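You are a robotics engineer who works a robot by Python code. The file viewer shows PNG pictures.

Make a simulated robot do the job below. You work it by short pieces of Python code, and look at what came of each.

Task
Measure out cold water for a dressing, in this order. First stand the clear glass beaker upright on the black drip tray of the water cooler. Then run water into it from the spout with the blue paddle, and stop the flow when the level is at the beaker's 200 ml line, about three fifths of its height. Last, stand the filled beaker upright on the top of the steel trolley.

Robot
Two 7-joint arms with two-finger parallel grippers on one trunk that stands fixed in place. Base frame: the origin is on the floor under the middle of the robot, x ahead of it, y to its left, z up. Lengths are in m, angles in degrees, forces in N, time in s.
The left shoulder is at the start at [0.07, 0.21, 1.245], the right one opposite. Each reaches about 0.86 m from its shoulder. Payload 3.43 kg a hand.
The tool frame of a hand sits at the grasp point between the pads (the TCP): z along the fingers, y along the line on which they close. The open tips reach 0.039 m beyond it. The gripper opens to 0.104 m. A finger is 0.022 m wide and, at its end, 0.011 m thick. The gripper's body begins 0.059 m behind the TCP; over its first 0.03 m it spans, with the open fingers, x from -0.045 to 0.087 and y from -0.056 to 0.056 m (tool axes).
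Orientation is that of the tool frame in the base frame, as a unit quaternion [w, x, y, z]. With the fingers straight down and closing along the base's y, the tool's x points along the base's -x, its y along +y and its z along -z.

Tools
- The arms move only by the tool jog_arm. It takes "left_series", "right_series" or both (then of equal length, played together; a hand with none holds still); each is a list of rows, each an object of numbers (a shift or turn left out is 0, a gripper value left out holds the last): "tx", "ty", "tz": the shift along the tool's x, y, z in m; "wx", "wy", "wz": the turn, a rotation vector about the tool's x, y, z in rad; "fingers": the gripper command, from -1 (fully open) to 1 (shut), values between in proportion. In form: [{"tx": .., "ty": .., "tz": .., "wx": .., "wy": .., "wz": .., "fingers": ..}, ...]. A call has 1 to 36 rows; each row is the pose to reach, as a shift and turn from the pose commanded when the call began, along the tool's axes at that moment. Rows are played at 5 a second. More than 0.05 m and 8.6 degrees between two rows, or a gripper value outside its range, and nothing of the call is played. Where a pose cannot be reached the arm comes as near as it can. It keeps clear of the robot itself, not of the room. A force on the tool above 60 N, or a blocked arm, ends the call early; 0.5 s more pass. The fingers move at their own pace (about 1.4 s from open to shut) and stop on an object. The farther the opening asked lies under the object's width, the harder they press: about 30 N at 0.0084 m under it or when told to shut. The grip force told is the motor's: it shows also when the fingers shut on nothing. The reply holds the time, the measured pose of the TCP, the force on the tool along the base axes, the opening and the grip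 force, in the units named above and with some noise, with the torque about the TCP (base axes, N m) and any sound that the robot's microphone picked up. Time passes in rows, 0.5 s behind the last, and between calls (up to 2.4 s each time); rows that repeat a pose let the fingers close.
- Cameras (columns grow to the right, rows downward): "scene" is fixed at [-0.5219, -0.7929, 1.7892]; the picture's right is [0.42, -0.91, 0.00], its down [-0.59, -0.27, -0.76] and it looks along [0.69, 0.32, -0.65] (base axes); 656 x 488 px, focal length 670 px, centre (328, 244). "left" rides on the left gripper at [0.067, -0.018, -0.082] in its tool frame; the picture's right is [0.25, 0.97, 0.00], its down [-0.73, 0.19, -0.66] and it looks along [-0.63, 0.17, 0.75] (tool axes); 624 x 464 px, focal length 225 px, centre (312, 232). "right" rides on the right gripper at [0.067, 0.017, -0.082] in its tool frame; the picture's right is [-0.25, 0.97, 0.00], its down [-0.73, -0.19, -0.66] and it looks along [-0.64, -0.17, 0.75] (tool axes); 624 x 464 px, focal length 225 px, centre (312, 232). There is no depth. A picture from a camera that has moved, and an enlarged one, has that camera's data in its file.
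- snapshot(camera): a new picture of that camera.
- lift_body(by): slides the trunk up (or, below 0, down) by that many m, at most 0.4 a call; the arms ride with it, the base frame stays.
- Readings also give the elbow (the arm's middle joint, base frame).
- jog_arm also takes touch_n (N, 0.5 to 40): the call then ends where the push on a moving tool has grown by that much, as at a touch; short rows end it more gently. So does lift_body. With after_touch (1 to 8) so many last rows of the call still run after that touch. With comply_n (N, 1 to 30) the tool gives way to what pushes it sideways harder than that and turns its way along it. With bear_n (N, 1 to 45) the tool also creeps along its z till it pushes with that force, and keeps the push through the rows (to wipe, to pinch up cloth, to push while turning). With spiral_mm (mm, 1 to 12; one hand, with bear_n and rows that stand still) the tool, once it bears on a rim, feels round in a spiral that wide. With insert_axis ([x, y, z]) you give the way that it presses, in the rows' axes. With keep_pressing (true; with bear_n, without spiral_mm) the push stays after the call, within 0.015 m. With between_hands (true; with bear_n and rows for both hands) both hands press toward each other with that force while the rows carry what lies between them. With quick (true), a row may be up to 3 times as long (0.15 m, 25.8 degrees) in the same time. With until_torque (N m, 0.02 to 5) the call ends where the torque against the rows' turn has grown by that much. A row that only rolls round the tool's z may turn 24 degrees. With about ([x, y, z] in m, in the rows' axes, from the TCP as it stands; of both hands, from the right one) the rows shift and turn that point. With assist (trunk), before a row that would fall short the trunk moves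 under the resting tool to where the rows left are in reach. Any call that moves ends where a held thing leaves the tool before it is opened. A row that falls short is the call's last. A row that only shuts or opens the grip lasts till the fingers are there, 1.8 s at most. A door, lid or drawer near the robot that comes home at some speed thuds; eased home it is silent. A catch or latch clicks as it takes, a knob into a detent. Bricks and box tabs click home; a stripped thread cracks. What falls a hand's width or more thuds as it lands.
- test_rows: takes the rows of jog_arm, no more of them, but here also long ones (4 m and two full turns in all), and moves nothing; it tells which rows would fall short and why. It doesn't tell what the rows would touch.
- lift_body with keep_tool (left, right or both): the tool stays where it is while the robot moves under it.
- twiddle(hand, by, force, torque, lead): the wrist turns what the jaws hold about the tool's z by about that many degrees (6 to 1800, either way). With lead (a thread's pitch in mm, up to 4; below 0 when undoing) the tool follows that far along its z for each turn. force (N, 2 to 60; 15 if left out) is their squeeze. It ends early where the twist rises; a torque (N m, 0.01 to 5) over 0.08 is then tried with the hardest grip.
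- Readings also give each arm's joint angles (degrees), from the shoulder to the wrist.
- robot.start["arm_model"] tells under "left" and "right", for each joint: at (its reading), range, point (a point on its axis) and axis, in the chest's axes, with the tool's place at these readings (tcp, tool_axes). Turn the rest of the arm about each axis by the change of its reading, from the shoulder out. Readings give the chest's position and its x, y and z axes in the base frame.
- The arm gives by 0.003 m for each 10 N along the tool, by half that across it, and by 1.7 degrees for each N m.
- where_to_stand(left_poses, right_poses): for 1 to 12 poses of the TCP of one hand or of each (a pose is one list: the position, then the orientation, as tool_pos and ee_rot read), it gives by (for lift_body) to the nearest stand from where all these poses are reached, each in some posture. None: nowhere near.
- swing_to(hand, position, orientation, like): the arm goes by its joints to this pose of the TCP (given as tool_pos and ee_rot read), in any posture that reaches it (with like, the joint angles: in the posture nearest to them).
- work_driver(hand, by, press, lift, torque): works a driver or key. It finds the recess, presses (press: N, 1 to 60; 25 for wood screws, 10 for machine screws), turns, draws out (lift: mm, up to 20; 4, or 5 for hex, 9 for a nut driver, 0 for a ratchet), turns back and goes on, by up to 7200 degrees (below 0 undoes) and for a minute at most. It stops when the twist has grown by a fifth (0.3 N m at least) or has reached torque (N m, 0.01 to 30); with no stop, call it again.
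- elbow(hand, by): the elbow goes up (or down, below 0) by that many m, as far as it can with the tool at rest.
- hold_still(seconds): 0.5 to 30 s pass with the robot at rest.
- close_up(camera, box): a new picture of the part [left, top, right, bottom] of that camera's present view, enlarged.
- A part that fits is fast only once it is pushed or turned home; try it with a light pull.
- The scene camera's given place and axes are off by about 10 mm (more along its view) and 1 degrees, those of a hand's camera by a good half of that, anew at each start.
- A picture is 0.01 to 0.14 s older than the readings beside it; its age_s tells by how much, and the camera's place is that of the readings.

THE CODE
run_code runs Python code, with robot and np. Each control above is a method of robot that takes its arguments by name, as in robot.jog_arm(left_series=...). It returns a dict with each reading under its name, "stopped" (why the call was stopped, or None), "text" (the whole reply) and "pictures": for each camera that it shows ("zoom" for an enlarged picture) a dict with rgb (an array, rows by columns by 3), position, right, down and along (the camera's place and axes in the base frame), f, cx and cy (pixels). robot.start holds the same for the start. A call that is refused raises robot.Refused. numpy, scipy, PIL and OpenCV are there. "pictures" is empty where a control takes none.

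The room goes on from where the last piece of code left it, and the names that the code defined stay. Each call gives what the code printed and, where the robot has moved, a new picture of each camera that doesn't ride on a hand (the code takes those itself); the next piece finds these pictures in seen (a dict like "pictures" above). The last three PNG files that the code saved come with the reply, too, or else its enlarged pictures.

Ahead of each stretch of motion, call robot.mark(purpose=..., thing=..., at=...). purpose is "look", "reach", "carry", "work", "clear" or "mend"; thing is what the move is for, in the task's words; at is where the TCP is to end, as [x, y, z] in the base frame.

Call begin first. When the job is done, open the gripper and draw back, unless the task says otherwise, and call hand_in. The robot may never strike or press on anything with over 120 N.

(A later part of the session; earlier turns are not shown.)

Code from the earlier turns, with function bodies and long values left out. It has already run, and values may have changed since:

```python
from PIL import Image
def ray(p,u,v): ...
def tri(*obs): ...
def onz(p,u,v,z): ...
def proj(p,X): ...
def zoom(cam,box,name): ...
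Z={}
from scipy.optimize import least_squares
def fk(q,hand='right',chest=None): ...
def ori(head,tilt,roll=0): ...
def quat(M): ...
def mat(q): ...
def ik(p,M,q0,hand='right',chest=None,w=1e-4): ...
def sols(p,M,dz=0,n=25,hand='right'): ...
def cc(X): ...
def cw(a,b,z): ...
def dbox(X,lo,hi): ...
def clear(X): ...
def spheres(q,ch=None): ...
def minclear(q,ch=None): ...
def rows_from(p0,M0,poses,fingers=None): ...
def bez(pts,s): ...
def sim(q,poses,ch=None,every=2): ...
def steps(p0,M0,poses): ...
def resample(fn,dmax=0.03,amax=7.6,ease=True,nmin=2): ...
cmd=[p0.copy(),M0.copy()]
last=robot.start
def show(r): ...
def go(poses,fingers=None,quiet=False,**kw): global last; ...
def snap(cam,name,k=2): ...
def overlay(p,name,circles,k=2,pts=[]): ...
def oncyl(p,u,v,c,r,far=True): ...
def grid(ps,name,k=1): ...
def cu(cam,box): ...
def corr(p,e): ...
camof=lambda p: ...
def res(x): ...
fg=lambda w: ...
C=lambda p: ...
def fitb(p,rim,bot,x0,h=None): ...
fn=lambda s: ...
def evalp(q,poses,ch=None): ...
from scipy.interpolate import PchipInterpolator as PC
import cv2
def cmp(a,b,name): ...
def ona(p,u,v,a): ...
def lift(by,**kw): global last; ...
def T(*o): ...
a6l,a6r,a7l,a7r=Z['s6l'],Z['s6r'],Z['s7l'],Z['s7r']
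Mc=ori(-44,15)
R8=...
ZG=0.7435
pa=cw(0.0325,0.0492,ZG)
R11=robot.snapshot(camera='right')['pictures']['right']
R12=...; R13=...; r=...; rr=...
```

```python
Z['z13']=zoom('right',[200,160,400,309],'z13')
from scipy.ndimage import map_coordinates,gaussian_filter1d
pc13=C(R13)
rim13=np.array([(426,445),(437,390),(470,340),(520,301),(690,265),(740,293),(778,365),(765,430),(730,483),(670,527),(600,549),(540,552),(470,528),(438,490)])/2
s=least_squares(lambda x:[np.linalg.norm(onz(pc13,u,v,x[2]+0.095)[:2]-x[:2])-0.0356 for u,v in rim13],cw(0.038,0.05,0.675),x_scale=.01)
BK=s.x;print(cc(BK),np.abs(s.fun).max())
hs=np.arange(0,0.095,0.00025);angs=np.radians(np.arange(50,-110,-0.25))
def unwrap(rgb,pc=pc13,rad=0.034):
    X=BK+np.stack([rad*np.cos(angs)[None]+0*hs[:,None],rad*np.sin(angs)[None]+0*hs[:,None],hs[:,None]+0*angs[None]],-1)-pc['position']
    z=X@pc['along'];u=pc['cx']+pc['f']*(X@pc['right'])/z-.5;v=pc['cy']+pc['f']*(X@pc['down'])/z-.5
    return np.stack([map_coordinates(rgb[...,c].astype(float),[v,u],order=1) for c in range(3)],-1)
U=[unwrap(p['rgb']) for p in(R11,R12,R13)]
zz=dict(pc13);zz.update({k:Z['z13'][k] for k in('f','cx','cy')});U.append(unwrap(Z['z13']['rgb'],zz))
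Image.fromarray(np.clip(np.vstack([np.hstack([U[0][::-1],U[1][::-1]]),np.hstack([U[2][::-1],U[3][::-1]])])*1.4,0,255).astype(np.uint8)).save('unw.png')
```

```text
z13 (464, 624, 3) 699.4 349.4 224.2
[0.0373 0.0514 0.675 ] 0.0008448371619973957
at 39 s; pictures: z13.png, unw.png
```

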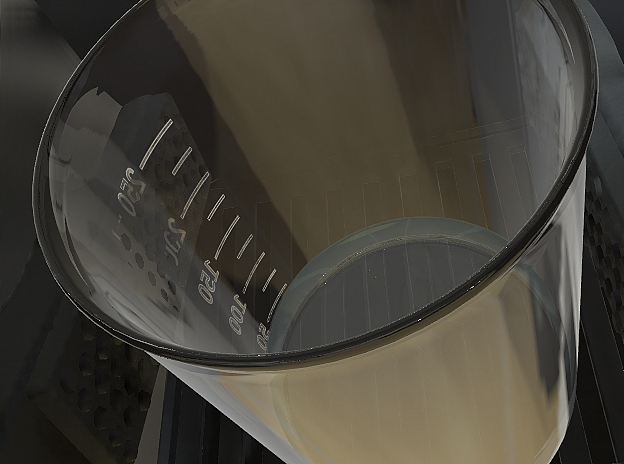

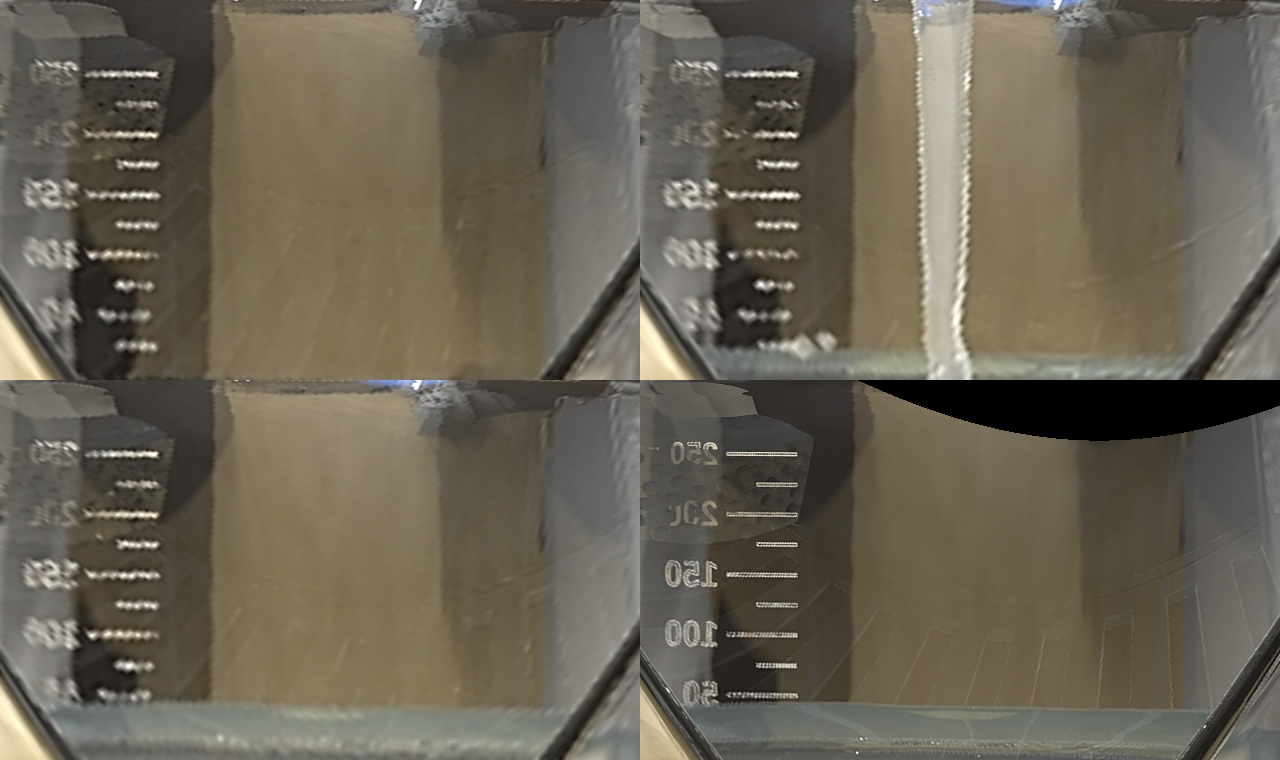

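```python
U0=U[0]
def level(rgb,pc=pc13):
    W=unwrap(rgb,pc)
    ch=lambda A:((A[...,2]-A[...,0])/(A.sum(-1)+1))
    cols=np.r_[222:262,350:430]
    d=np.median((ch(W)-ch(U0))[:,cols],axis=1)
    k=12;sc_=np.array([d[max(0,i-k):i].mean()-d[i:i+k].mean()-2*np.abs(d[i+4:330]).mean() if 5<i<320 else -9 for i in range(len(d))])
    i=int(np.argmax(sc_));row=379-i+0.5
    return 200-(row-137)/1.205,float(sc_[i])
print(level(R11['rgb']),level(R12['rgb']),level(R13['rgb']))
Z['w13']=cu('right',[270,215,400,322]);Z['ws13']=cu('scene',[415,350,480,415])
for k in('w13','ws13'):
    a=Z[k]['rgb'].astype(float);Image.fromarray(np.clip(a*1.8,0,255).astype(np.uint8)).resize((a.shape[1]*2,a.shape[0]*2),Image.LANCZOS).save(k+'.png')
print(rr.keys(),rr['text'])
```

```text
(3.734439834024897, 0.0) (21.9917012448133, 0.04801823559414155) (42.73858921161826, 0.0667689897081135)
dict_keys(['stopped', 'text', 'taken', 'pictures']) taken
at 39 s; pictures: w13.png, ws13.png
```

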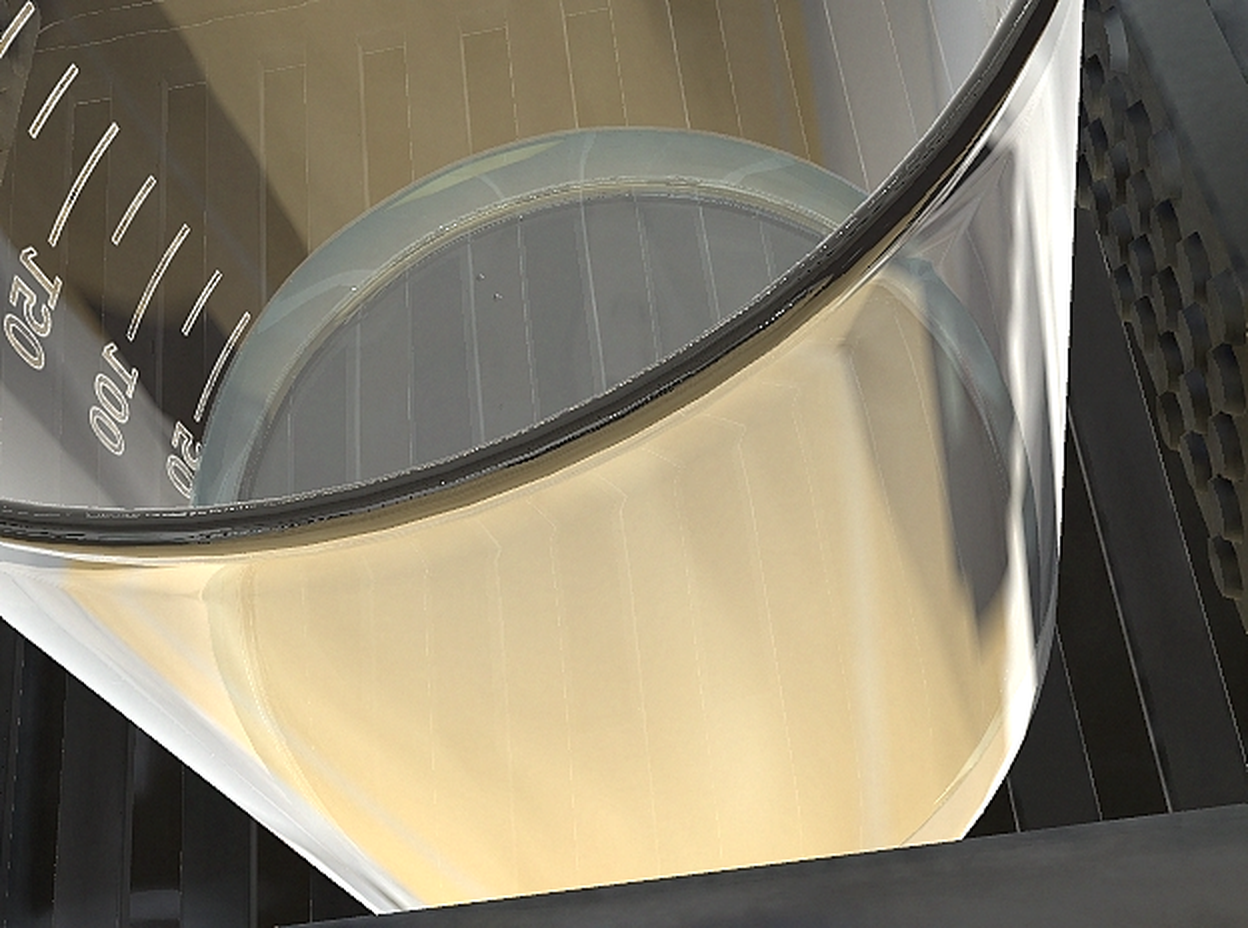

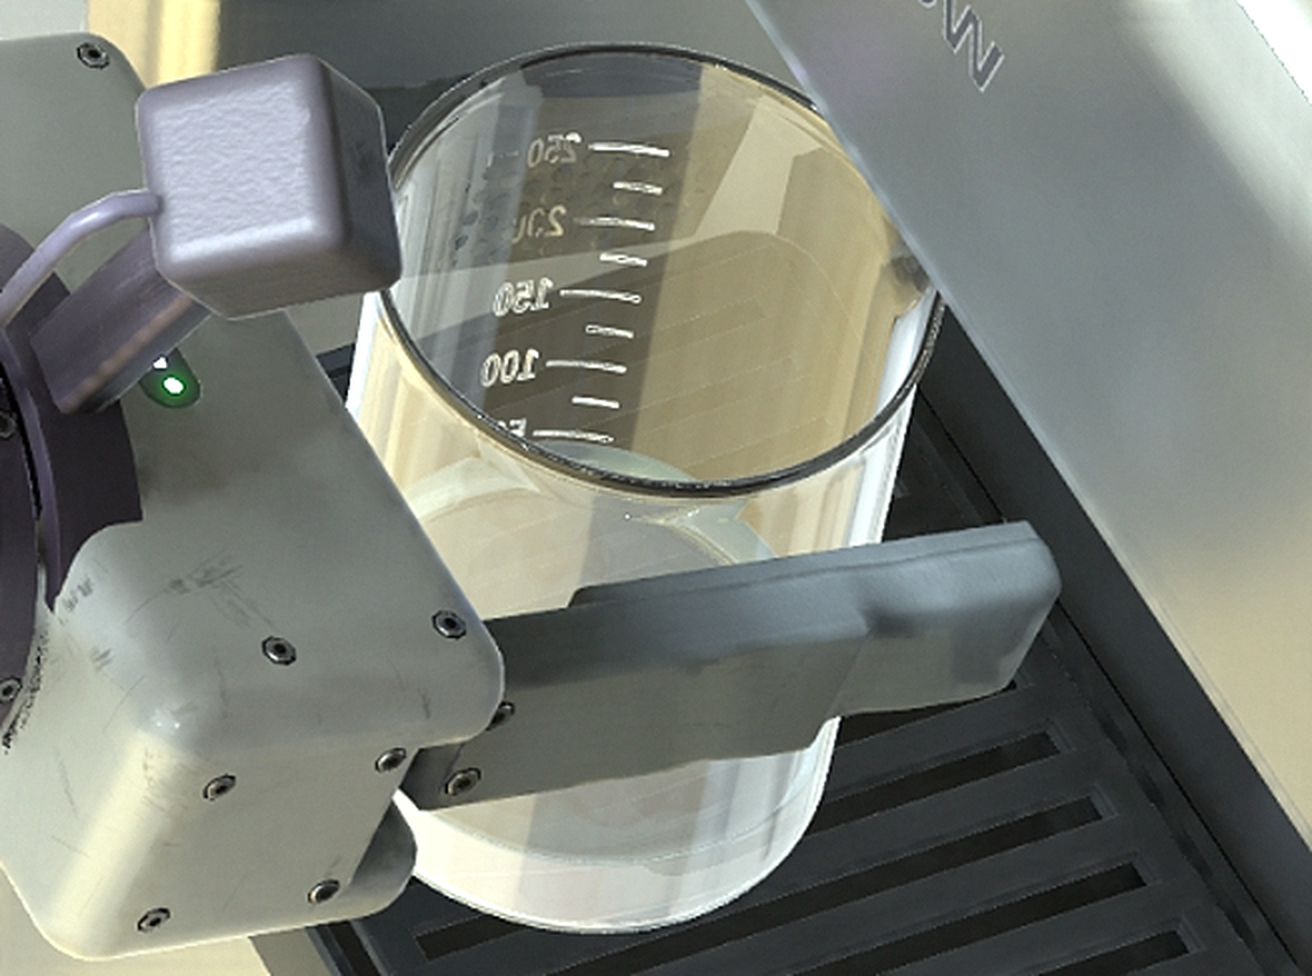

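```python
cols=np.r_[222:262:2,350:430:2]
X=BK+np.stack([0.034*np.cos(angs[cols])[None]+0*hs[:,None],0.034*np.sin(angs[cols])[None]+0*hs[:,None],hs[:,None]+0*angs[cols][None]],-1)-pc13['position']
z_=X@pc13['along'];MU=(pc13['cx']+pc13['f']*(X@pc13['right'])/z_-.5).astype(np.float32);MV=(pc13['cy']+pc13['f']*(X@pc13['down'])/z_-.5).astype(np.float32)
def chroma(rgb):
    A=cv2.remap(rgb,MU,MV,cv2.INTER_LINEAR).astype(float);return (A[...,2]-A[...,0])/(A.sum(-1)+1)
C0=chroma(R11['rgb']);ML=200-((379.5-np.arange(380))-137)/1.205
def lev(rgb,lo=10,hi=255):
    d=np.median(chroma(rgb)-C0,axis=1);cs=np.r_[0,np.cumsum(d)];i=np.where((ML>=lo)&(ML<=hi))[0];i=i[i>=12]
    sc_=(2*cs[i]-cs[i-12]-cs[i+12])/12;j=np.argmax(sc_);return float(ML[i[j]]),float(sc_[j])
print(lev(R12['rgb']),lev(R13['rgb']))
robot.mark(purpose="work",thing="blue paddle",at=cw(0.054,0.05,ZG).tolist())
inp=cw(0.054,0.05,ZG+0.0002)
r=go([(cw(a,0.05,ZG+0.0002),Mc) for a in (0.042,0.047,0.051,0.054)],1,quiet=True);t0=r['t'];rp=r
log=[];pics=[];Lp=43;TARGET=195;nh=0;why='count'
for it in range(18):
    p=robot.snapshot(camera='right')['pictures']['right'];pics.append(p)
    Lv,q_=lev(p['rgb'],Lp-6,Lp+45);log.append((round(Lv,1),round(q_,3)))
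    if q_<0.012: why='unsure';break
    Lp=Lv
    inc=np.mean(np.diff([l[0] for l in log])) if len(log)>2 else 12
    lag=0.5*(21+1.83*inc)
    if Lv+lag+1.3*inc>=TARGET:
        nh=int(np.clip(round((TARGET-lag-Lv)/(lag/1.2*0.2)),0,5));why='level';break
r=go([(inp,Mc)]*nh+[(cw(a,0.05,ZG),Mc) for a in (0.045,0.038)],1)
print(why,nh,log,t0,cc(rp['right_tool_pos']),rp['right_force'])
R14=snap('right','r14');print('now',lev(R14['rgb'],Lp-6))
Z['z14']=cu('right',[200,160,400,309]);Z['ws14']=cu('scene',[415,350,480,415])
U=[unwrap(pics[len(pics)//2]['rgb']),unwrap(pics[-1]['rgb']),unwrap(R14['rgb']),unwrap(Z['z14']['rgb'],zz)]
Image.fromarray(np.clip(np.vstack([np.hstack([U[0][::-1],U[1][::-1]]),np.hstack([U[2][::-1],U[3][::-1]])])*1.4,0,255).astype(np.uint8)).save('unw.png')
a=Z['ws14']['rgb'].astype(float);Image.fromarray(np.clip(a*1.6,0,255).astype(np.uint8)).resize((1312,976),Image.LANCZOS).save('ws14.png')
```

```text
(21.9917012448133, 0.0631810921186949) (42.73858921161826, 0.07312007126426145)
t 48.5
stopped None
right_tool_pos [0.3192, -0.6658, 0.744]
right_ee_rot [0.228, 0.738, -0.297, 0.562]
right_force [0.2, -0.6, -0.2]
right_wrist_torque [-0.03, 0.01, 0.01]
right_grip_width 0.0683
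right_grasp_force 30.4
right_joint angles [-33.8, 48.5, -7.0, 83.8, 43.7, -18.5, -115.8]
right_elbow [-0.0387, -0.4727, 0.9739]
chest position [0.0018, -0.0032, 1.1878]
level 3 [(61.0, 0.068), (69.3, 0.071), (80.1, 0.071), (94.2, 0.063), (112.4, 0.057), (119.9, 0.056), (134.0, 0.057), (144.8, 0.054), (160.6, 0.06)] 40.6 [0.0536 0.0515 0.7443] [-0.3, -0.3, -0.2]
now (186.30705394190872, 0.06146276440980921)
at 49 s; pictures: scene, r14.png, unw.png, ws14.png
```

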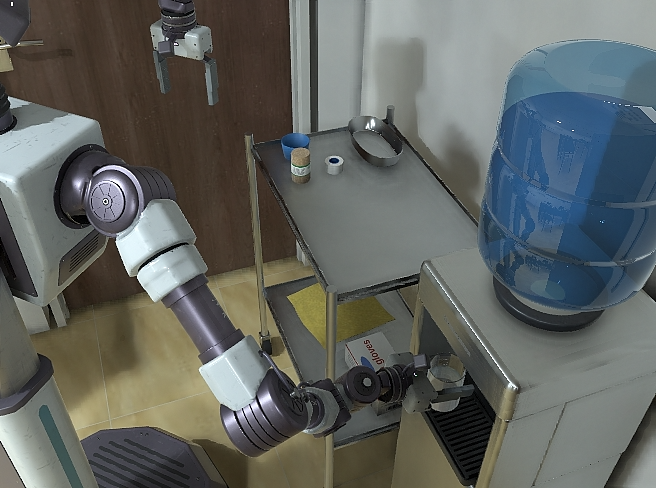

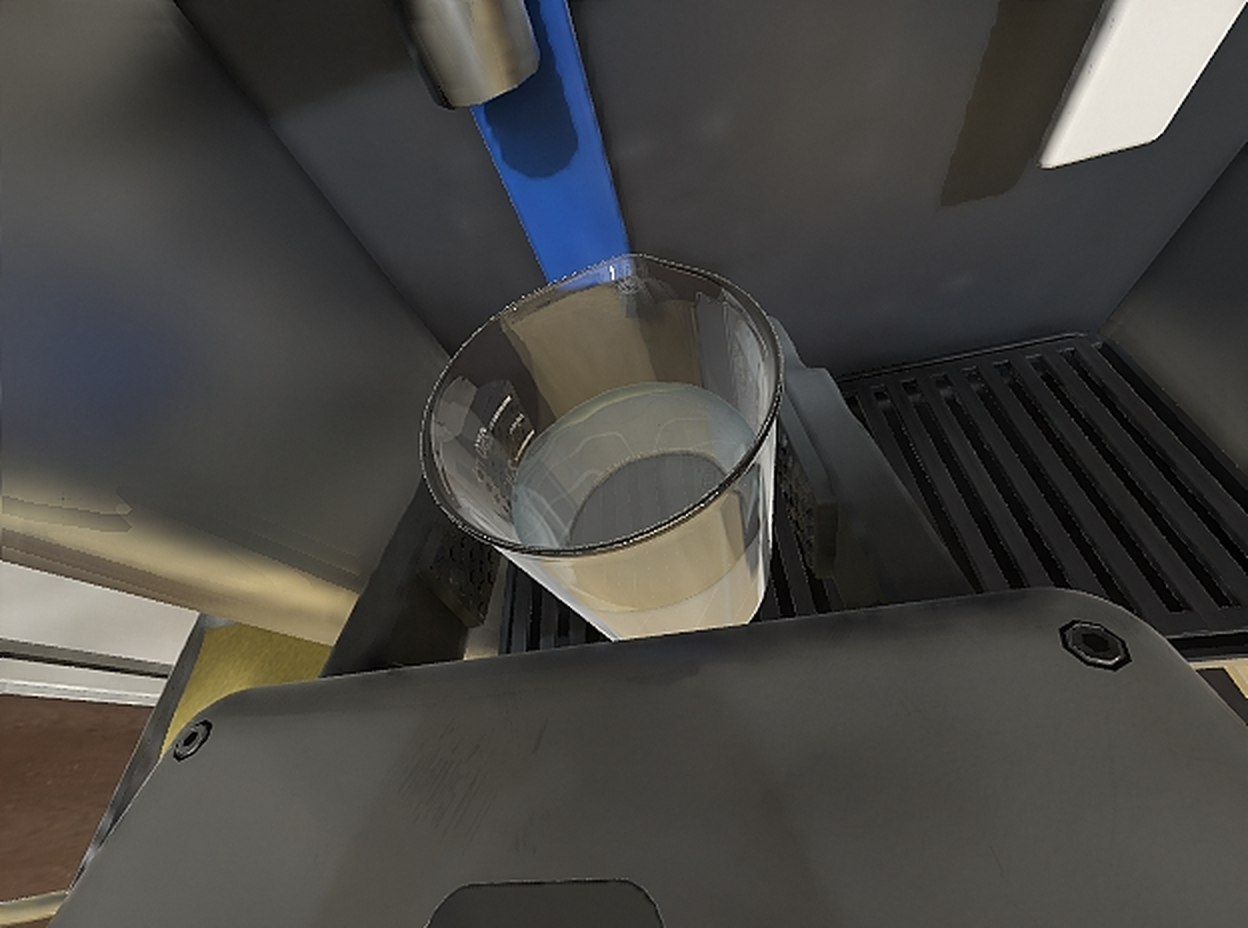

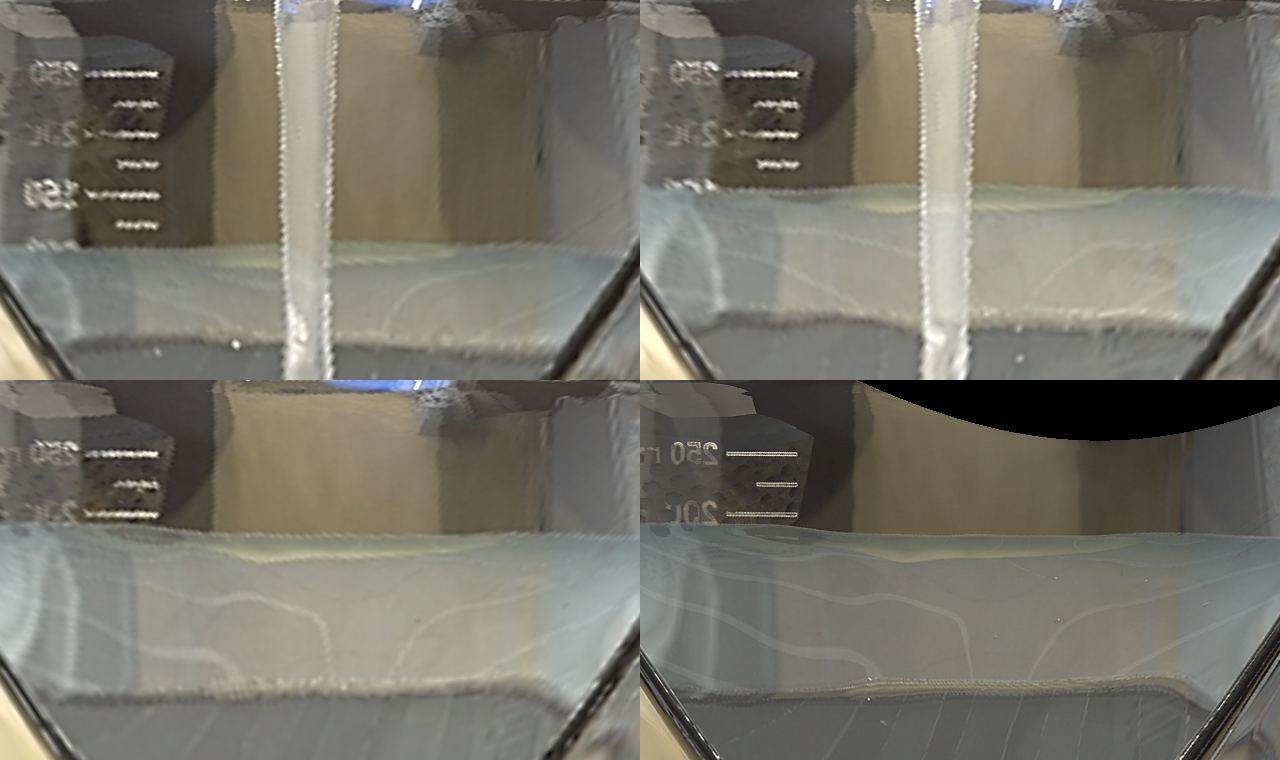

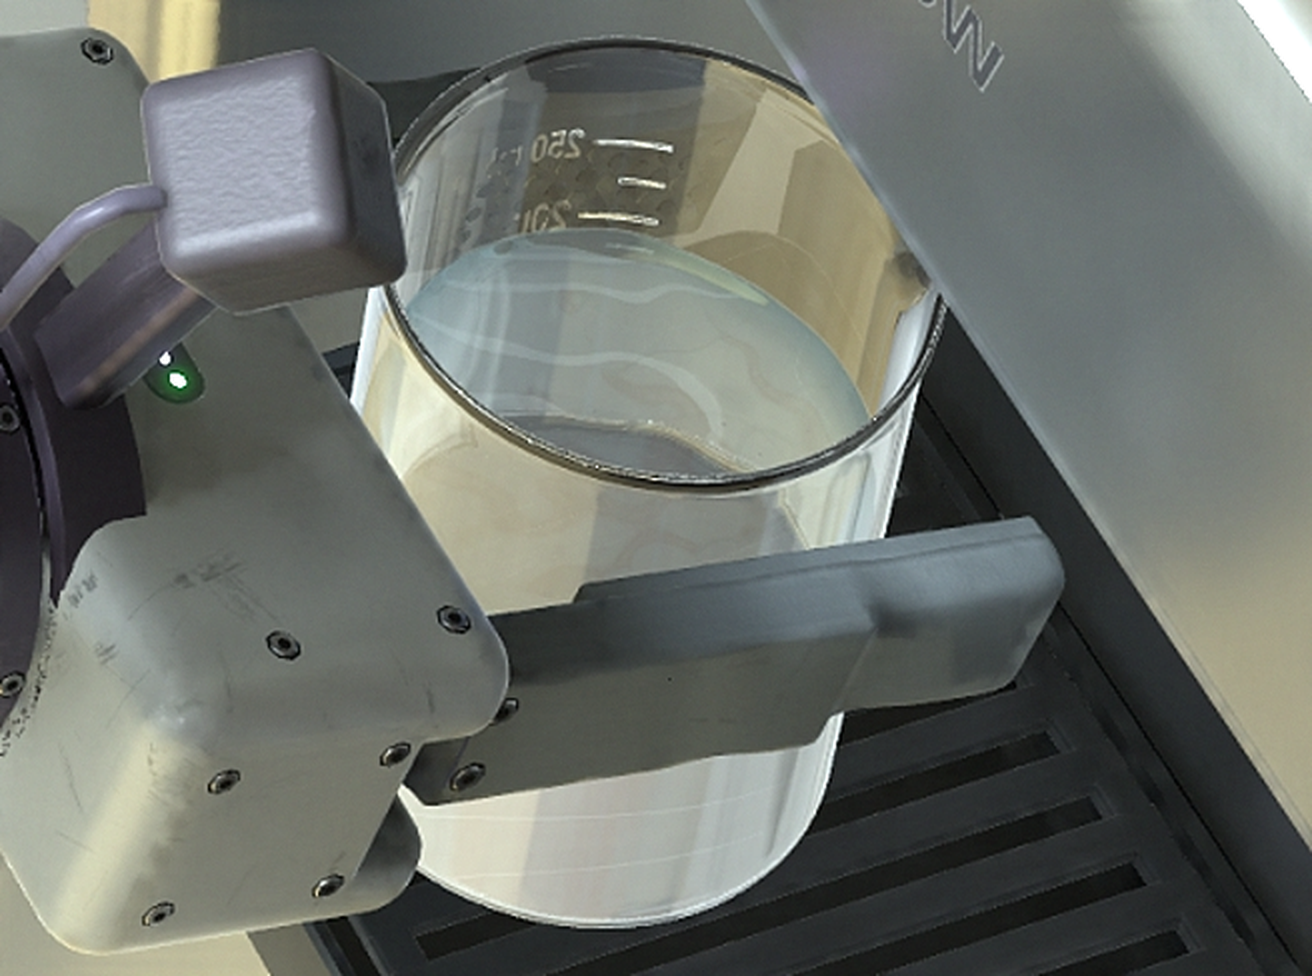

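```python
r=robot.hold_still(seconds=1.5);print(r['right_force'],r['right_wrist_torque'],cc(r['right_tool_pos']))
def check(tag):
    p=robot.snapshot(camera='right')['pictures']['right'];print('now',lev(p['rgb'],150))
    Z['z'+tag]=cu('right',[180,120,440,325]);Z['ws'+tag]=cu('scene',[415,350,480,415])
    for k in('z'+tag,'ws'+tag):
        a=Z[k]['rgb'].astype(float);Image.fromarray(np.clip(a*1.6,0,255).astype(np.uint8)).resize((a.shape[1]*2,a.shape[0]*2),Image.LANCZOS).save(k+'.png')
check('15')
```

```text
[-0.2, 0.2, 0.2] [-0.02, -0.02, 0.02] [0.0383 0.0525 0.7435]
now (189.6265560165975, 0.06339470124750839)
at 50 s; pictures: scene, z15.png, ws15.png
```

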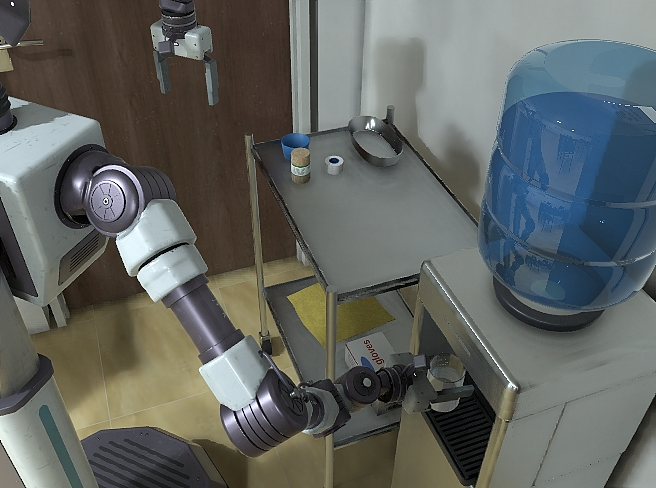

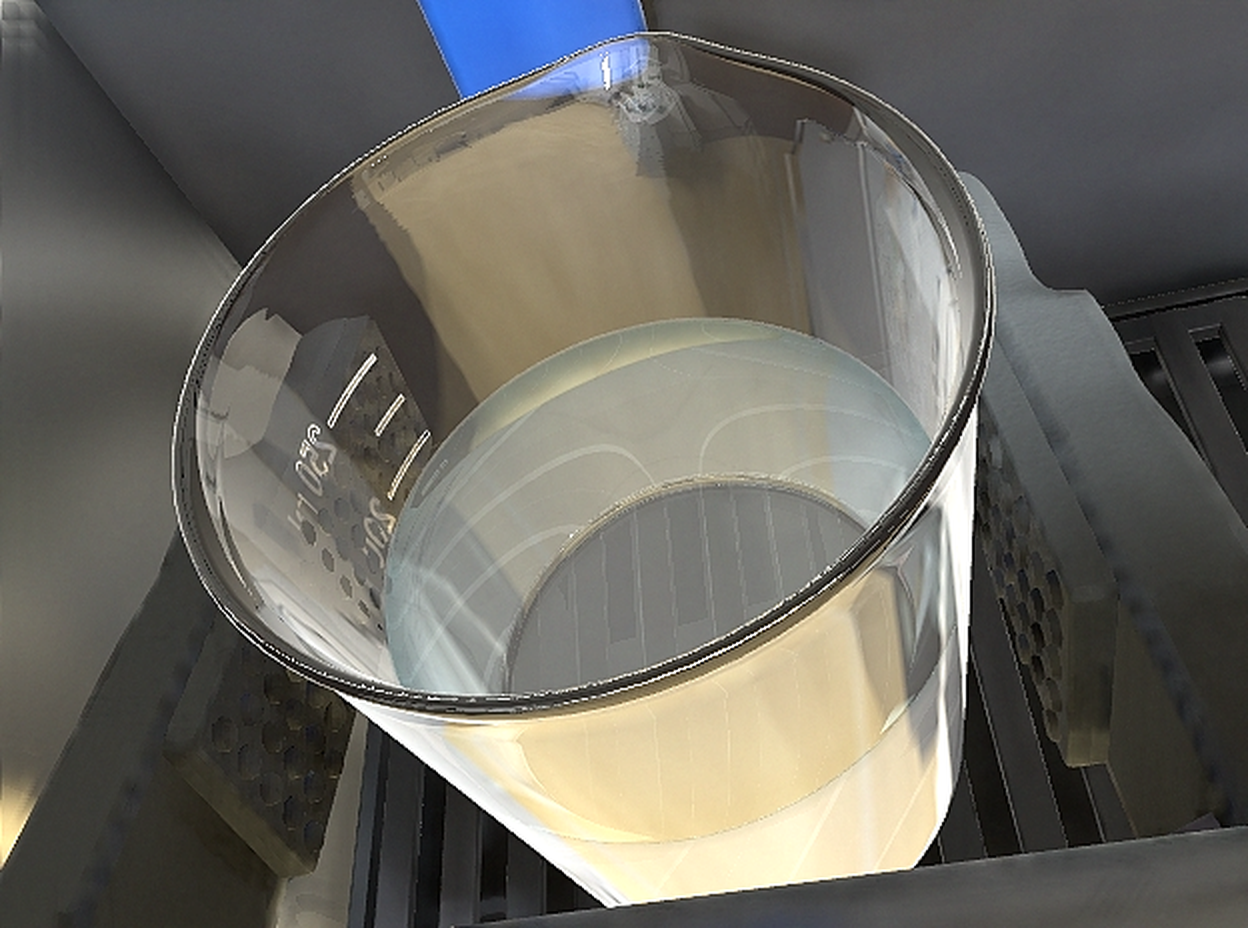

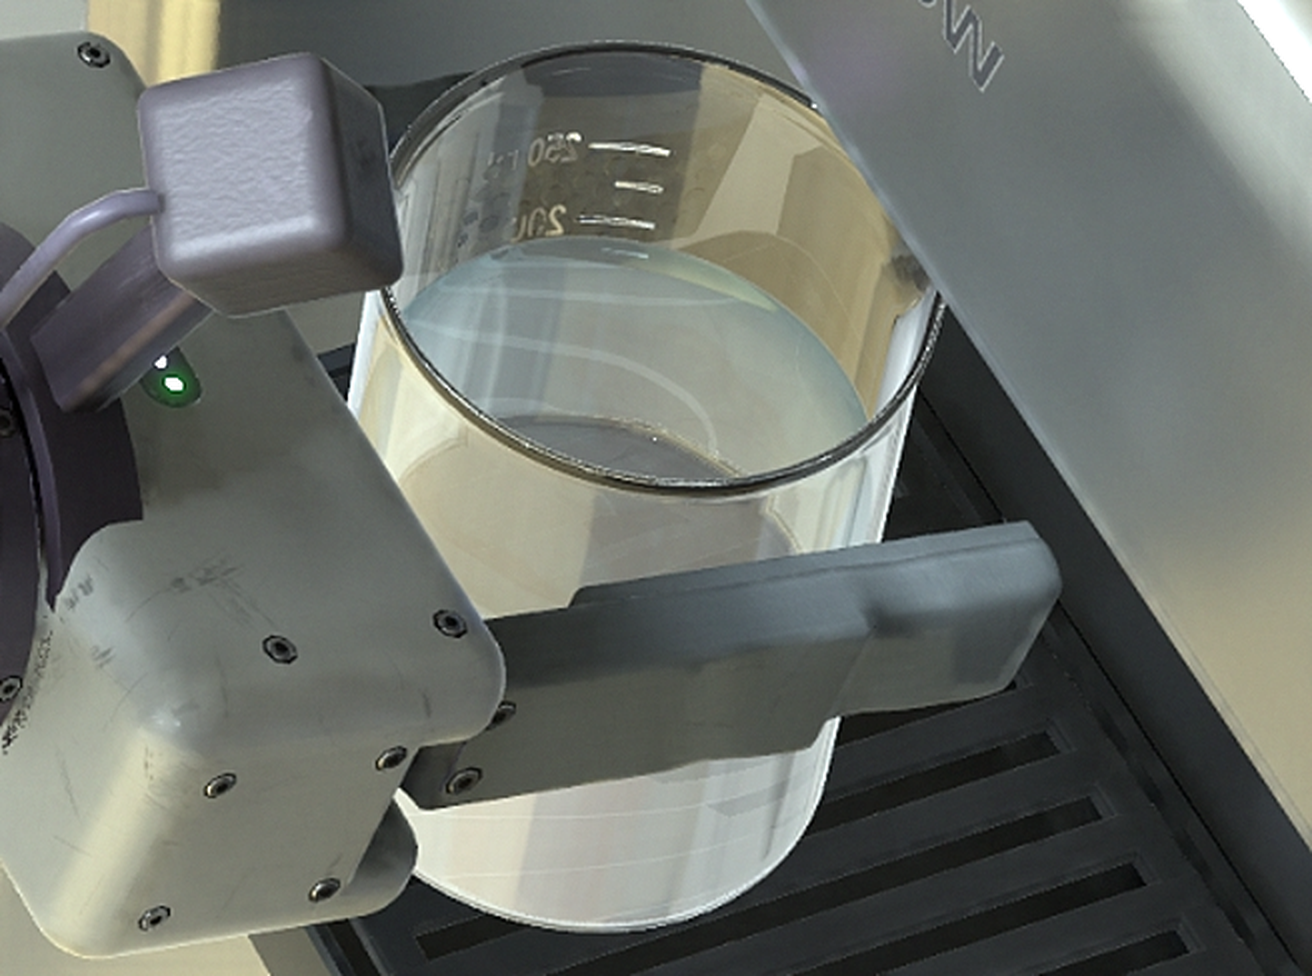

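```python
zq=dict(pc13);zq.update({k:Z['z15'][k] for k in('f','cx','cy')})
wp=np.array([(385,610),(395,525),(430,457),(490,395),(570,348),(640,325),(710,318),(790,332),(860,364),(915,415),(880,738),(800,798),(700,837),(620,843)])/2
s=least_squares(lambda x:[np.linalg.norm(onz(zq,u,v,BK[2]+x[0])[:2]-BK[:2])-x[1] for u,v in wp],[0.058,0.033],x_scale=.01);print('water h,r',s.x,np.abs(s.fun).max())
print('200 line h',[oncyl(zq,409/2,463/2,BK,r_)[2]-BK[2] for r_ in(0.034,0.035)])
gap=oncyl(zq,409/2,463/2,BK,0.0345)[2]-BK[2]-s.x[0];print('gap',gap)
if gap>0.0012:
    robot.mark(purpose="work",thing="blue paddle",at=inp.tolist())
    r=go([(cw(a,0.05,ZG),Mc) for a in (0.042,0.048,0.054,0.054,0.045,0.038,0.038,0.038)],1)
    robot.hold_still(seconds=1.0)
    check('16')
```

```text
water h,r [0.0565 0.0345] 0.0008832185183005534
200 line h [np.float64(0.06090183683281203), np.float64(0.059713003846593615)]
gap 0.003774192655867939
t 51.8
stopped None
right_tool_pos [0.3189, -0.666, 0.7436]
right_ee_rot [0.229, 0.738, -0.298, 0.561]
right_force [0.9, 0.4, 0.1]
right_wrist_torque [-0.02, 0.0, -0.02]
right_grip_width 0.0683
right_grasp_force 29.8
right_joint angles [-33.9, 48.5, -7.0, 83.7, 43.8, -18.5, -115.8]
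right_elbow [-0.0387, -0.4727, 0.9739]
chest position [0.0022, -0.0034, 1.1878]
now (200.4149377593361, 0.060305035611693945)
at 53 s; pictures: scene, z16.png, ws16.png
```

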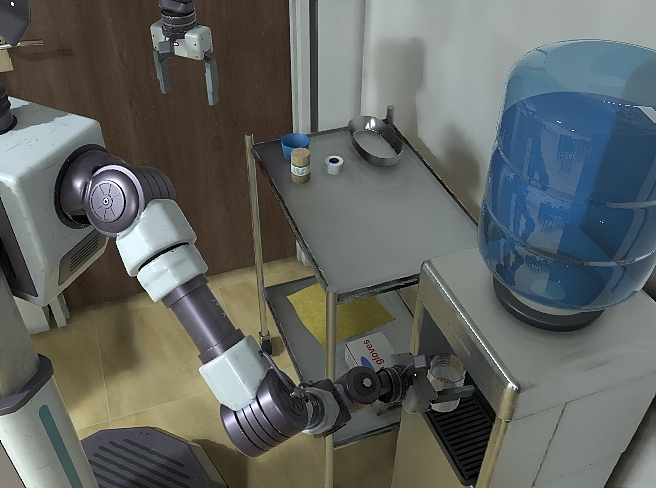

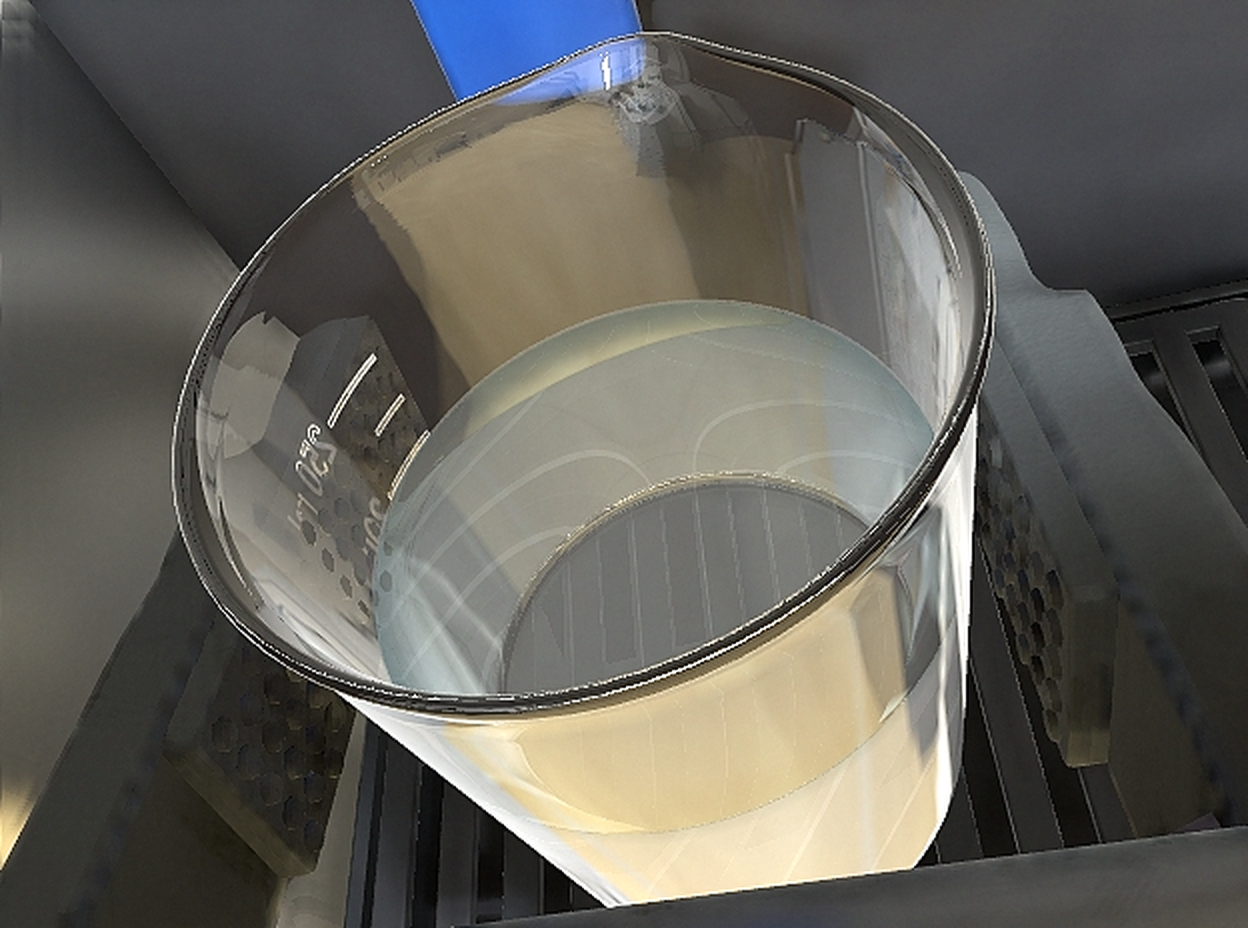

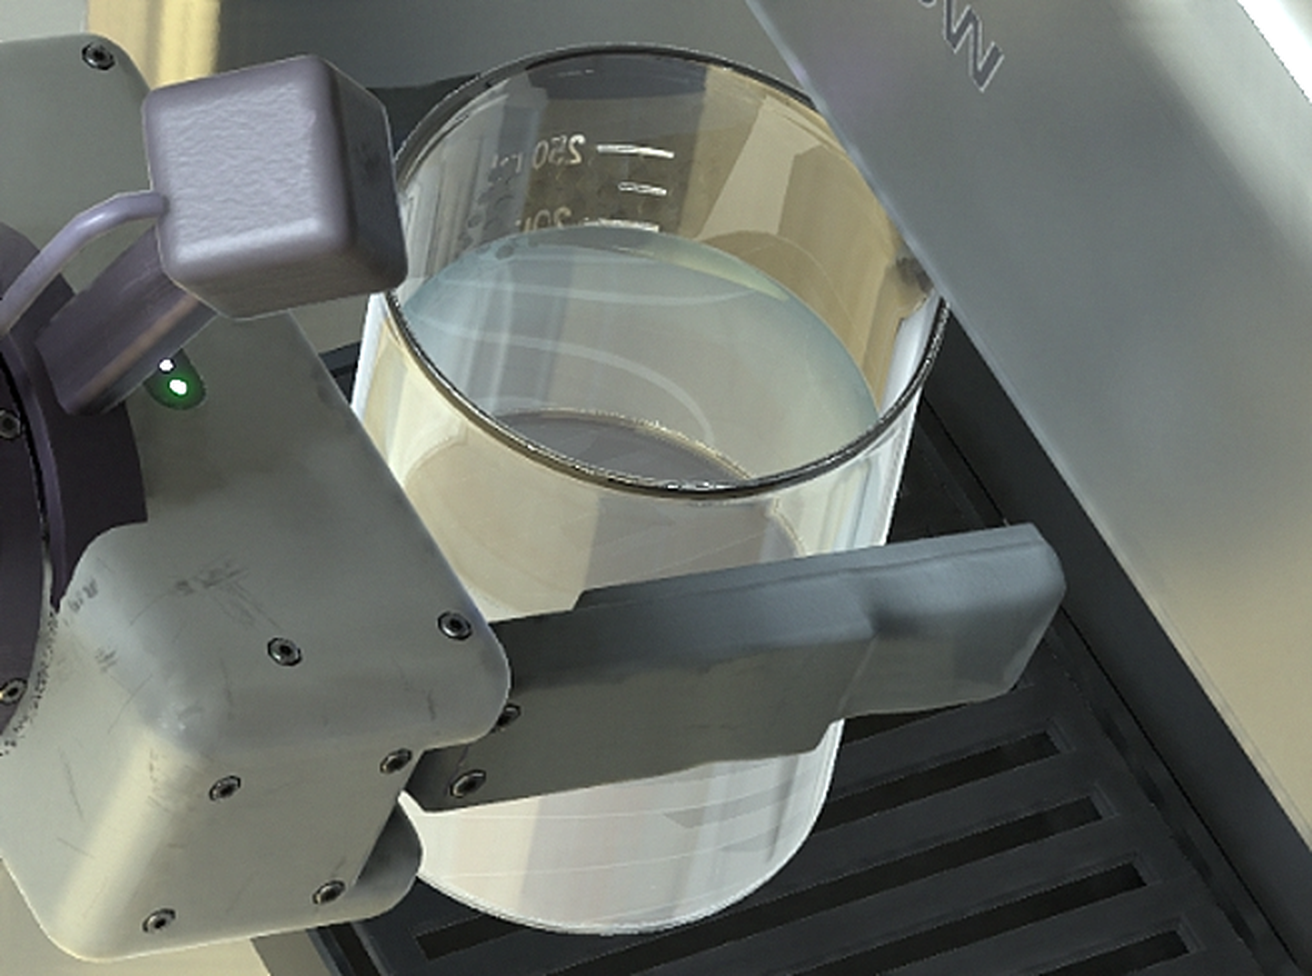

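```python
pa=cmd[0].copy();up1=cw(0.034,0.05,ZG+0.010)
dest=np.array([0.58,-0.43,0.8173+0.0683]);over=dest+[0,0,0.008]
from scipy.interpolate import BSpline
def bsp(c,k=3):
    c=np.array(c,float);m=len(c);t=np.r_[[0]*k,np.linspace(0,1,m-k+1),[1]*k];return BSpline(t,c,k)
ctrl=[up1,cw(-0.05,0.048,0.758),cw(-0.125,0.05,0.80),cw(-0.15,0.08,0.93),[0.27,-0.445,0.968],[0.40,-0.41,0.968],[0.56,-0.425,0.955],over]
SP=bsp(ctrl)
H=PC([0,0.25,0.62,0.8,1],[-44,-44,-25,-22,-20])
fnb=lambda s:(SP(s),ori(float(H(s)),15))
poses=resample(fnb,dmax=0.024);print(len(poses))
qn=np.array(last['right_joint angles'])
sim(qn,poses,ch=last['chest position'],every=2)
print(robot.test_rows(right_series=rows_from(*cmd,poses))['text'])
```

```text
32
0 [ 0.306 -0.657  0.754] [ 0.69 -0.67 -0.26] [ -37.   49.   -6.   87.   46.  -20. -117.] 0.0 [-0.05 -0.47  0.98] -0.012 tip cooler
2 [ 0.275 -0.628  0.76 ] [ 0.69 -0.67 -0.26] [ -43.   47.   -6.   94.   52.  -20. -121.] 0.0 [-0.08 -0.47  0.99] -0.012 tip cooler
4 [ 0.243 -0.597  0.773] [ 0.69 -0.67 -0.26] [ -49.   45.   -6.  103.   58.  -20. -126.] 0.0 [-0.11 -0.46  1.  ] 0.023 tip cooler
6 [ 0.218 -0.569  0.8  ] [ 0.69 -0.67 -0.26] [ -56.   43.   -6.  112.   63.  -20. -133.] 0.0 [-0.13 -0.45  1.02] 0.06 tip cooler
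8 [ 0.205 -0.547  0.839] [ 0.69 -0.67 -0.26] [ -62.   43.   -4.  123.   67.  -21. -140.] 0.0 [-0.15 -0.45  1.04] 0.085 tip cooler
10 [ 0.204 -0.528  0.882] [ 0.72 -0.65 -0.26] [ -66.   53.  -13.  134.   84.  -21. -146.] 0.0001 [-0.12 -0.49  1.07] 0.089 tip rim
12 [ 0.216 -0.506  0.921] [ 0.77 -0.58 -0.26] [ -66.   53.  -13.  143.   84.  -20. -157.] 0.0137 [-0.12 -0.49  1.07] 0.066 tip rim
14 [ 0.241 -0.478  0.948] [ 0.83 -0.49 -0.26] [ -66.   60.  -16.  144.   84.  -17. -155.] 0.0252 [-0.09 -0.51  1.09] 0.051 tip rim
16 [ 0.278 -0.452  0.961] [ 0.87 -0.42 -0.26] [ -57.   19.   36.  144.    5.  -27. -140.] 0.0227 [-0.19 -0.34  0.99] 0.06 tip rim
18 [ 0.321 -0.434  0.966] [ 0.88 -0.39 -0.26] [ -45.   20.   33.  144.   -0.  -36. -142.] 0.0251 [-0.15 -0.35  0.94] 0.046 tip cooler
20 [ 0.366 -0.424  0.967] [ 0.89 -0.37 -0.26] [ -34.   22.   27.  144.   -0.  -46. -146.] 0.0134 [-0.09 -0.36  0.91] 0.053 tip cooler
22 [ 0.413 -0.42   0.965] [ 0.9  -0.36 -0.26] [ -23.   22.   23.  142.   -1.  -54. -150.] 0.0 [-0.03 -0.36  0.88] 0.071 body rim
24 [ 0.459 -0.419  0.962] [ 0.9  -0.35 -0.26] [ -14.   22.   19.  136.   -1.  -55. -154.] 0.0 [ 0.02 -0.35  0.87] 0.078 body rim
26 [ 0.505 -0.421  0.954] [ 0.9  -0.35 -0.26] [  -6.   21.   16.  128.    0.  -54. -158.] 0.0 [ 0.06 -0.34  0.86] 0.073 fore rim
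28 [ 0.548 -0.425  0.935] [ 0.9  -0.34 -0.26] [  -0.   20.   13.  118.    2.  -49. -161.] 0.0 [ 0.1  -0.34  0.86] 0.044 fore rim
30 [ 0.576 -0.429  0.903] [ 0.91 -0.33 -0.26] [   2.   19.   11.  109.    4.  -42. -163.] 0.0 [ 0.11 -0.33  0.86] 0.018 fore rim
31 [ 0.58  -0.43   0.894] [ 0.91 -0.33 -0.26] [   3.   18.   10.  107.    4.  -40. -163.] 0.0 [ 0.11 -0.33  0.86] 0.012 fore rim
right hand would fall short: row 15, 16, 17, 18, 19, 20, 21, 22, 23, 24 (row 15: joint 4 at its end (1 is at the shoulder); short by 0.025 m and 3.0 degrees; another posture of the arm reaches the last pose; with assist the robot looks for a place from which the rows are in reach)
at 53 s; pictures: scene
```

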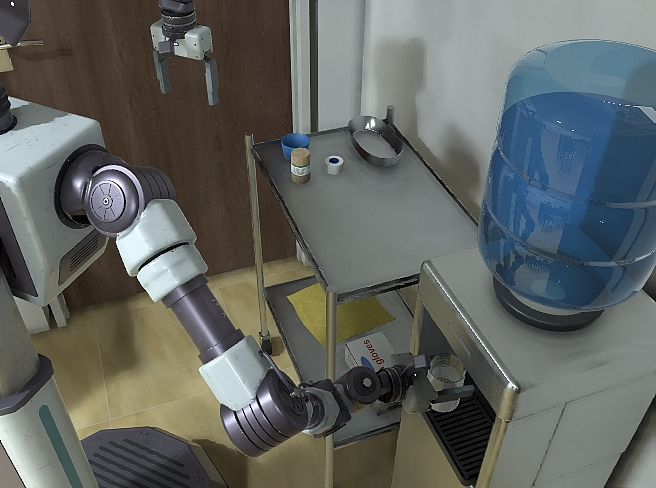

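```python
outp=cw(-0.115,0.05,0.785)
P1=resample(lambda s:(bez([up1,cw(-0.07,0.048,0.756),outp],s),Mc),dmax=0.022)
q_=sim(qn,P1,ch=last['chest position'],every=4)
def leg3(start,dest_):
    SP=bsp([start,[0.235,-0.50,0.962],[0.29,-0.435,0.968],[0.40,-0.41,0.968],dest_+[-0.025,0.005,0.065],dest_+[0,0,0.008]])
    H=PC([0,0.45,0.7,1],[-44,-27,-23,-20])
    return resample(lambda s:(SP(s),ori(float(H(s)),15)),dmax=0.024)
for dz in(0.13,0.16):
    print(dz);sim(q_,leg3(outp+[0,0,dz],dest),ch=np.array(last['chest position'])+[0,0,dz],every=2)
Ra=robot.snapshot(camera='right')['pictures']['right']
robot.mark(purpose="carry",thing="filled beaker",at=dest.tolist())
r=go([(pa+(up1-pa)*s,Mc) for s in(0.3,0.7,1)],1)
Rb=robot.snapshot(camera='right')['pictures']['right'];cmp(Ra,Rb,'cab')
```

```text
0 [ 0.307 -0.658  0.754] [ 0.69 -0.67 -0.26] [ -37.   49.   -6.   87.   45.  -20. -117.] 0.0 [-0.05 -0.48  0.98] -0.012 tip cooler
4 [ 0.251 -0.605  0.762] [ 0.69 -0.67 -0.26] [ -47.   45.   -7.   99.   56.  -19. -124.] 0.0 [-0.1  -0.46  0.99] 0.011 tip cooler
8 [ 0.206 -0.561  0.785] [ 0.69 -0.67 -0.26] [ -55.   41.   -8.  110.   63.  -17. -133.] 0.0 [-0.14 -0.44  1.01] 0.074 tip cooler
0.13
0 [ 0.21  -0.554  0.921] [ 0.7  -0.66 -0.26] [ -56.   41.   -8.  112.   64.  -17. -134.] 0.0 [-0.14 -0.44  1.14] 0.076 tip cooler
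2 [ 0.227 -0.521  0.942] [ 0.74 -0.62 -0.26] [ -56.   41.   -9.  120.   65.  -18. -142.] 0.0 [-0.14 -0.44  1.14] 0.083 tip cooler
4 [ 0.251 -0.486  0.959] [ 0.78 -0.57 -0.26] [ -54.   41.  -11.  126.   64.  -18. -149.] 0.0 [-0.13 -0.44  1.13] 0.079 tip rim
6 [ 0.284 -0.455  0.966] [ 0.83 -0.5  -0.26] [ -49.   40.  -13.  129.   61.  -20. -155.] 0.0 [-0.12 -0.43  1.11] 0.078 tip rim
8 [ 0.324 -0.432  0.967] [ 0.86 -0.45 -0.26] [ -42.   40.  -16.  129.   58.  -23. -158.] 0.0 [-0.09 -0.43  1.09] 0.064 tip cooler
10 [ 0.368 -0.421  0.967] [ 0.87 -0.41 -0.26] [ -34.   40.  -17.  126.   54.  -27. -158.] 0.0 [-0.06 -0.43  1.07] 0.061 tip cooler
12 [ 0.414 -0.418  0.964] [ 0.89 -0.39 -0.26] [ -26.   40.  -18.  122.   49.  -31. -156.] 0.0 [-0.02 -0.43  1.06] 0.07 body rim
14 [ 0.459 -0.419  0.96 ] [ 0.89 -0.37 -0.26] [ -17.   40.  -19.  116.   44.  -33. -153.] 0.0 [ 0.01 -0.43  1.05] 0.075 body rim
16 [ 0.504 -0.421  0.951] [ 0.9  -0.36 -0.26] [ -10.   40.  -20.  108.   38.  -33. -149.] 0.0 [ 0.05 -0.43  1.04] 0.074 body rim
18 [ 0.546 -0.425  0.933] [ 0.9  -0.34 -0.26] [  -3.   37.  -22.   98.   32.  -30. -146.] 0.0 [ 0.08 -0.42  1.03] 0.067 body trolley
20 [ 0.575 -0.429  0.903] [ 0.91 -0.33 -0.26] [   3.   35.  -23.   87.   29.  -24. -143.] 0.0 [ 0.11 -0.4   1.02] 0.038 body trolley
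21 [ 0.58  -0.43   0.894] [ 0.91 -0.33 -0.26] [   4.   34.  -23.   84.   28.  -22. -143.] 0.0 [ 0.12 -0.4   1.02] 0.028 body trolley
0.16
0 [ 0.211 -0.552  0.948] [ 0.71 -0.66 -0.26] [ -55.   41.   -8.  112.   64.  -17. -134.] 0.0 [-0.14 -0.44  1.17] 0.077 tip cooler
2 [ 0.231 -0.515  0.957] [ 0.75 -0.61 -0.26] [ -53.   40.  -11.  117.   64.  -16. -142.] 0.0 [-0.13 -0.43  1.16] 0.084 tip cooler
4 [ 0.259 -0.477  0.963] [ 0.8  -0.55 -0.26] [ -50.   39.  -14.  121.   62.  -16. -148.] 0.0 [-0.13 -0.43  1.15] 0.079 tip rim
6 [ 0.295 -0.447  0.967] [ 0.84 -0.48 -0.26] [ -45.   39.  -16.  123.   59.  -17. -153.] 0.0 [-0.11 -0.43  1.13] 0.076 tip cooler
8 [ 0.338 -0.428  0.967] [ 0.86 -0.43 -0.26] [ -38.   39.  -18.  122.   56.  -21. -155.] 0.0 [-0.08 -0.43  1.11] 0.061 tip cooler
10 [ 0.384 -0.419  0.966] [ 0.88 -0.4  -0.26] [ -30.   39.  -19.  119.   51.  -24. -155.] 0.0 [-0.05 -0.43  1.09] 0.066 tip cooler
12 [ 0.432 -0.418  0.963] [ 0.89 -0.38 -0.26] [ -22.   39.  -20.  114.   46.  -27. -153.] 0.0 [-0.01 -0.42  1.07] 0.069 body rim
14 [ 0.478 -0.42   0.957] [ 0.89 -0.36 -0.26] [ -14.   38.  -21.  107.   41.  -28. -150.] 0.0 [ 0.03 -0.42  1.06] 0.074 body rim
16 [ 0.524 -0.423  0.944] [ 0.9  -0.35 -0.26] [  -6.   36.  -22.   98.   35.  -27. -146.] 0.0 [ 0.07 -0.41  1.06] 0.076 body rim
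18 [ 0.563 -0.427  0.919] [ 0.91 -0.34 -0.26] [   1.   34.  -23.   86.   30.  -22. -143.] 0.0 [ 0.1  -0.4   1.05] 0.054 body trolley
20 [ 0.58  -0.43   0.894] [ 0.91 -0.33 -0.26] [   5.   31.  -24.   77.   29.  -16. -142.] 0.0 [ 0.12 -0.38  1.04] 0.028 body trolley
t 53.8
stopped None
right_tool_pos [0.3154, -0.6624, 0.7536]
right_ee_rot [0.229, 0.737, -0.298, 0.561]
right_force [0.5, 0.2, -3.2]
right_wrist_torque [0.02, -0.04, 0.04]
right_grip_width 0.0683
right_grasp_force 30.1
right_joint angles [-36.2, 49.4, -6.0, 86.8, 44.6, -20.2, -116.2]
right_elbow [-0.0435, -0.4741, 0.981]
chest position [0.0021, -0.0034, 1.1878]
at 54 s; pictures: scene, cab.png
```

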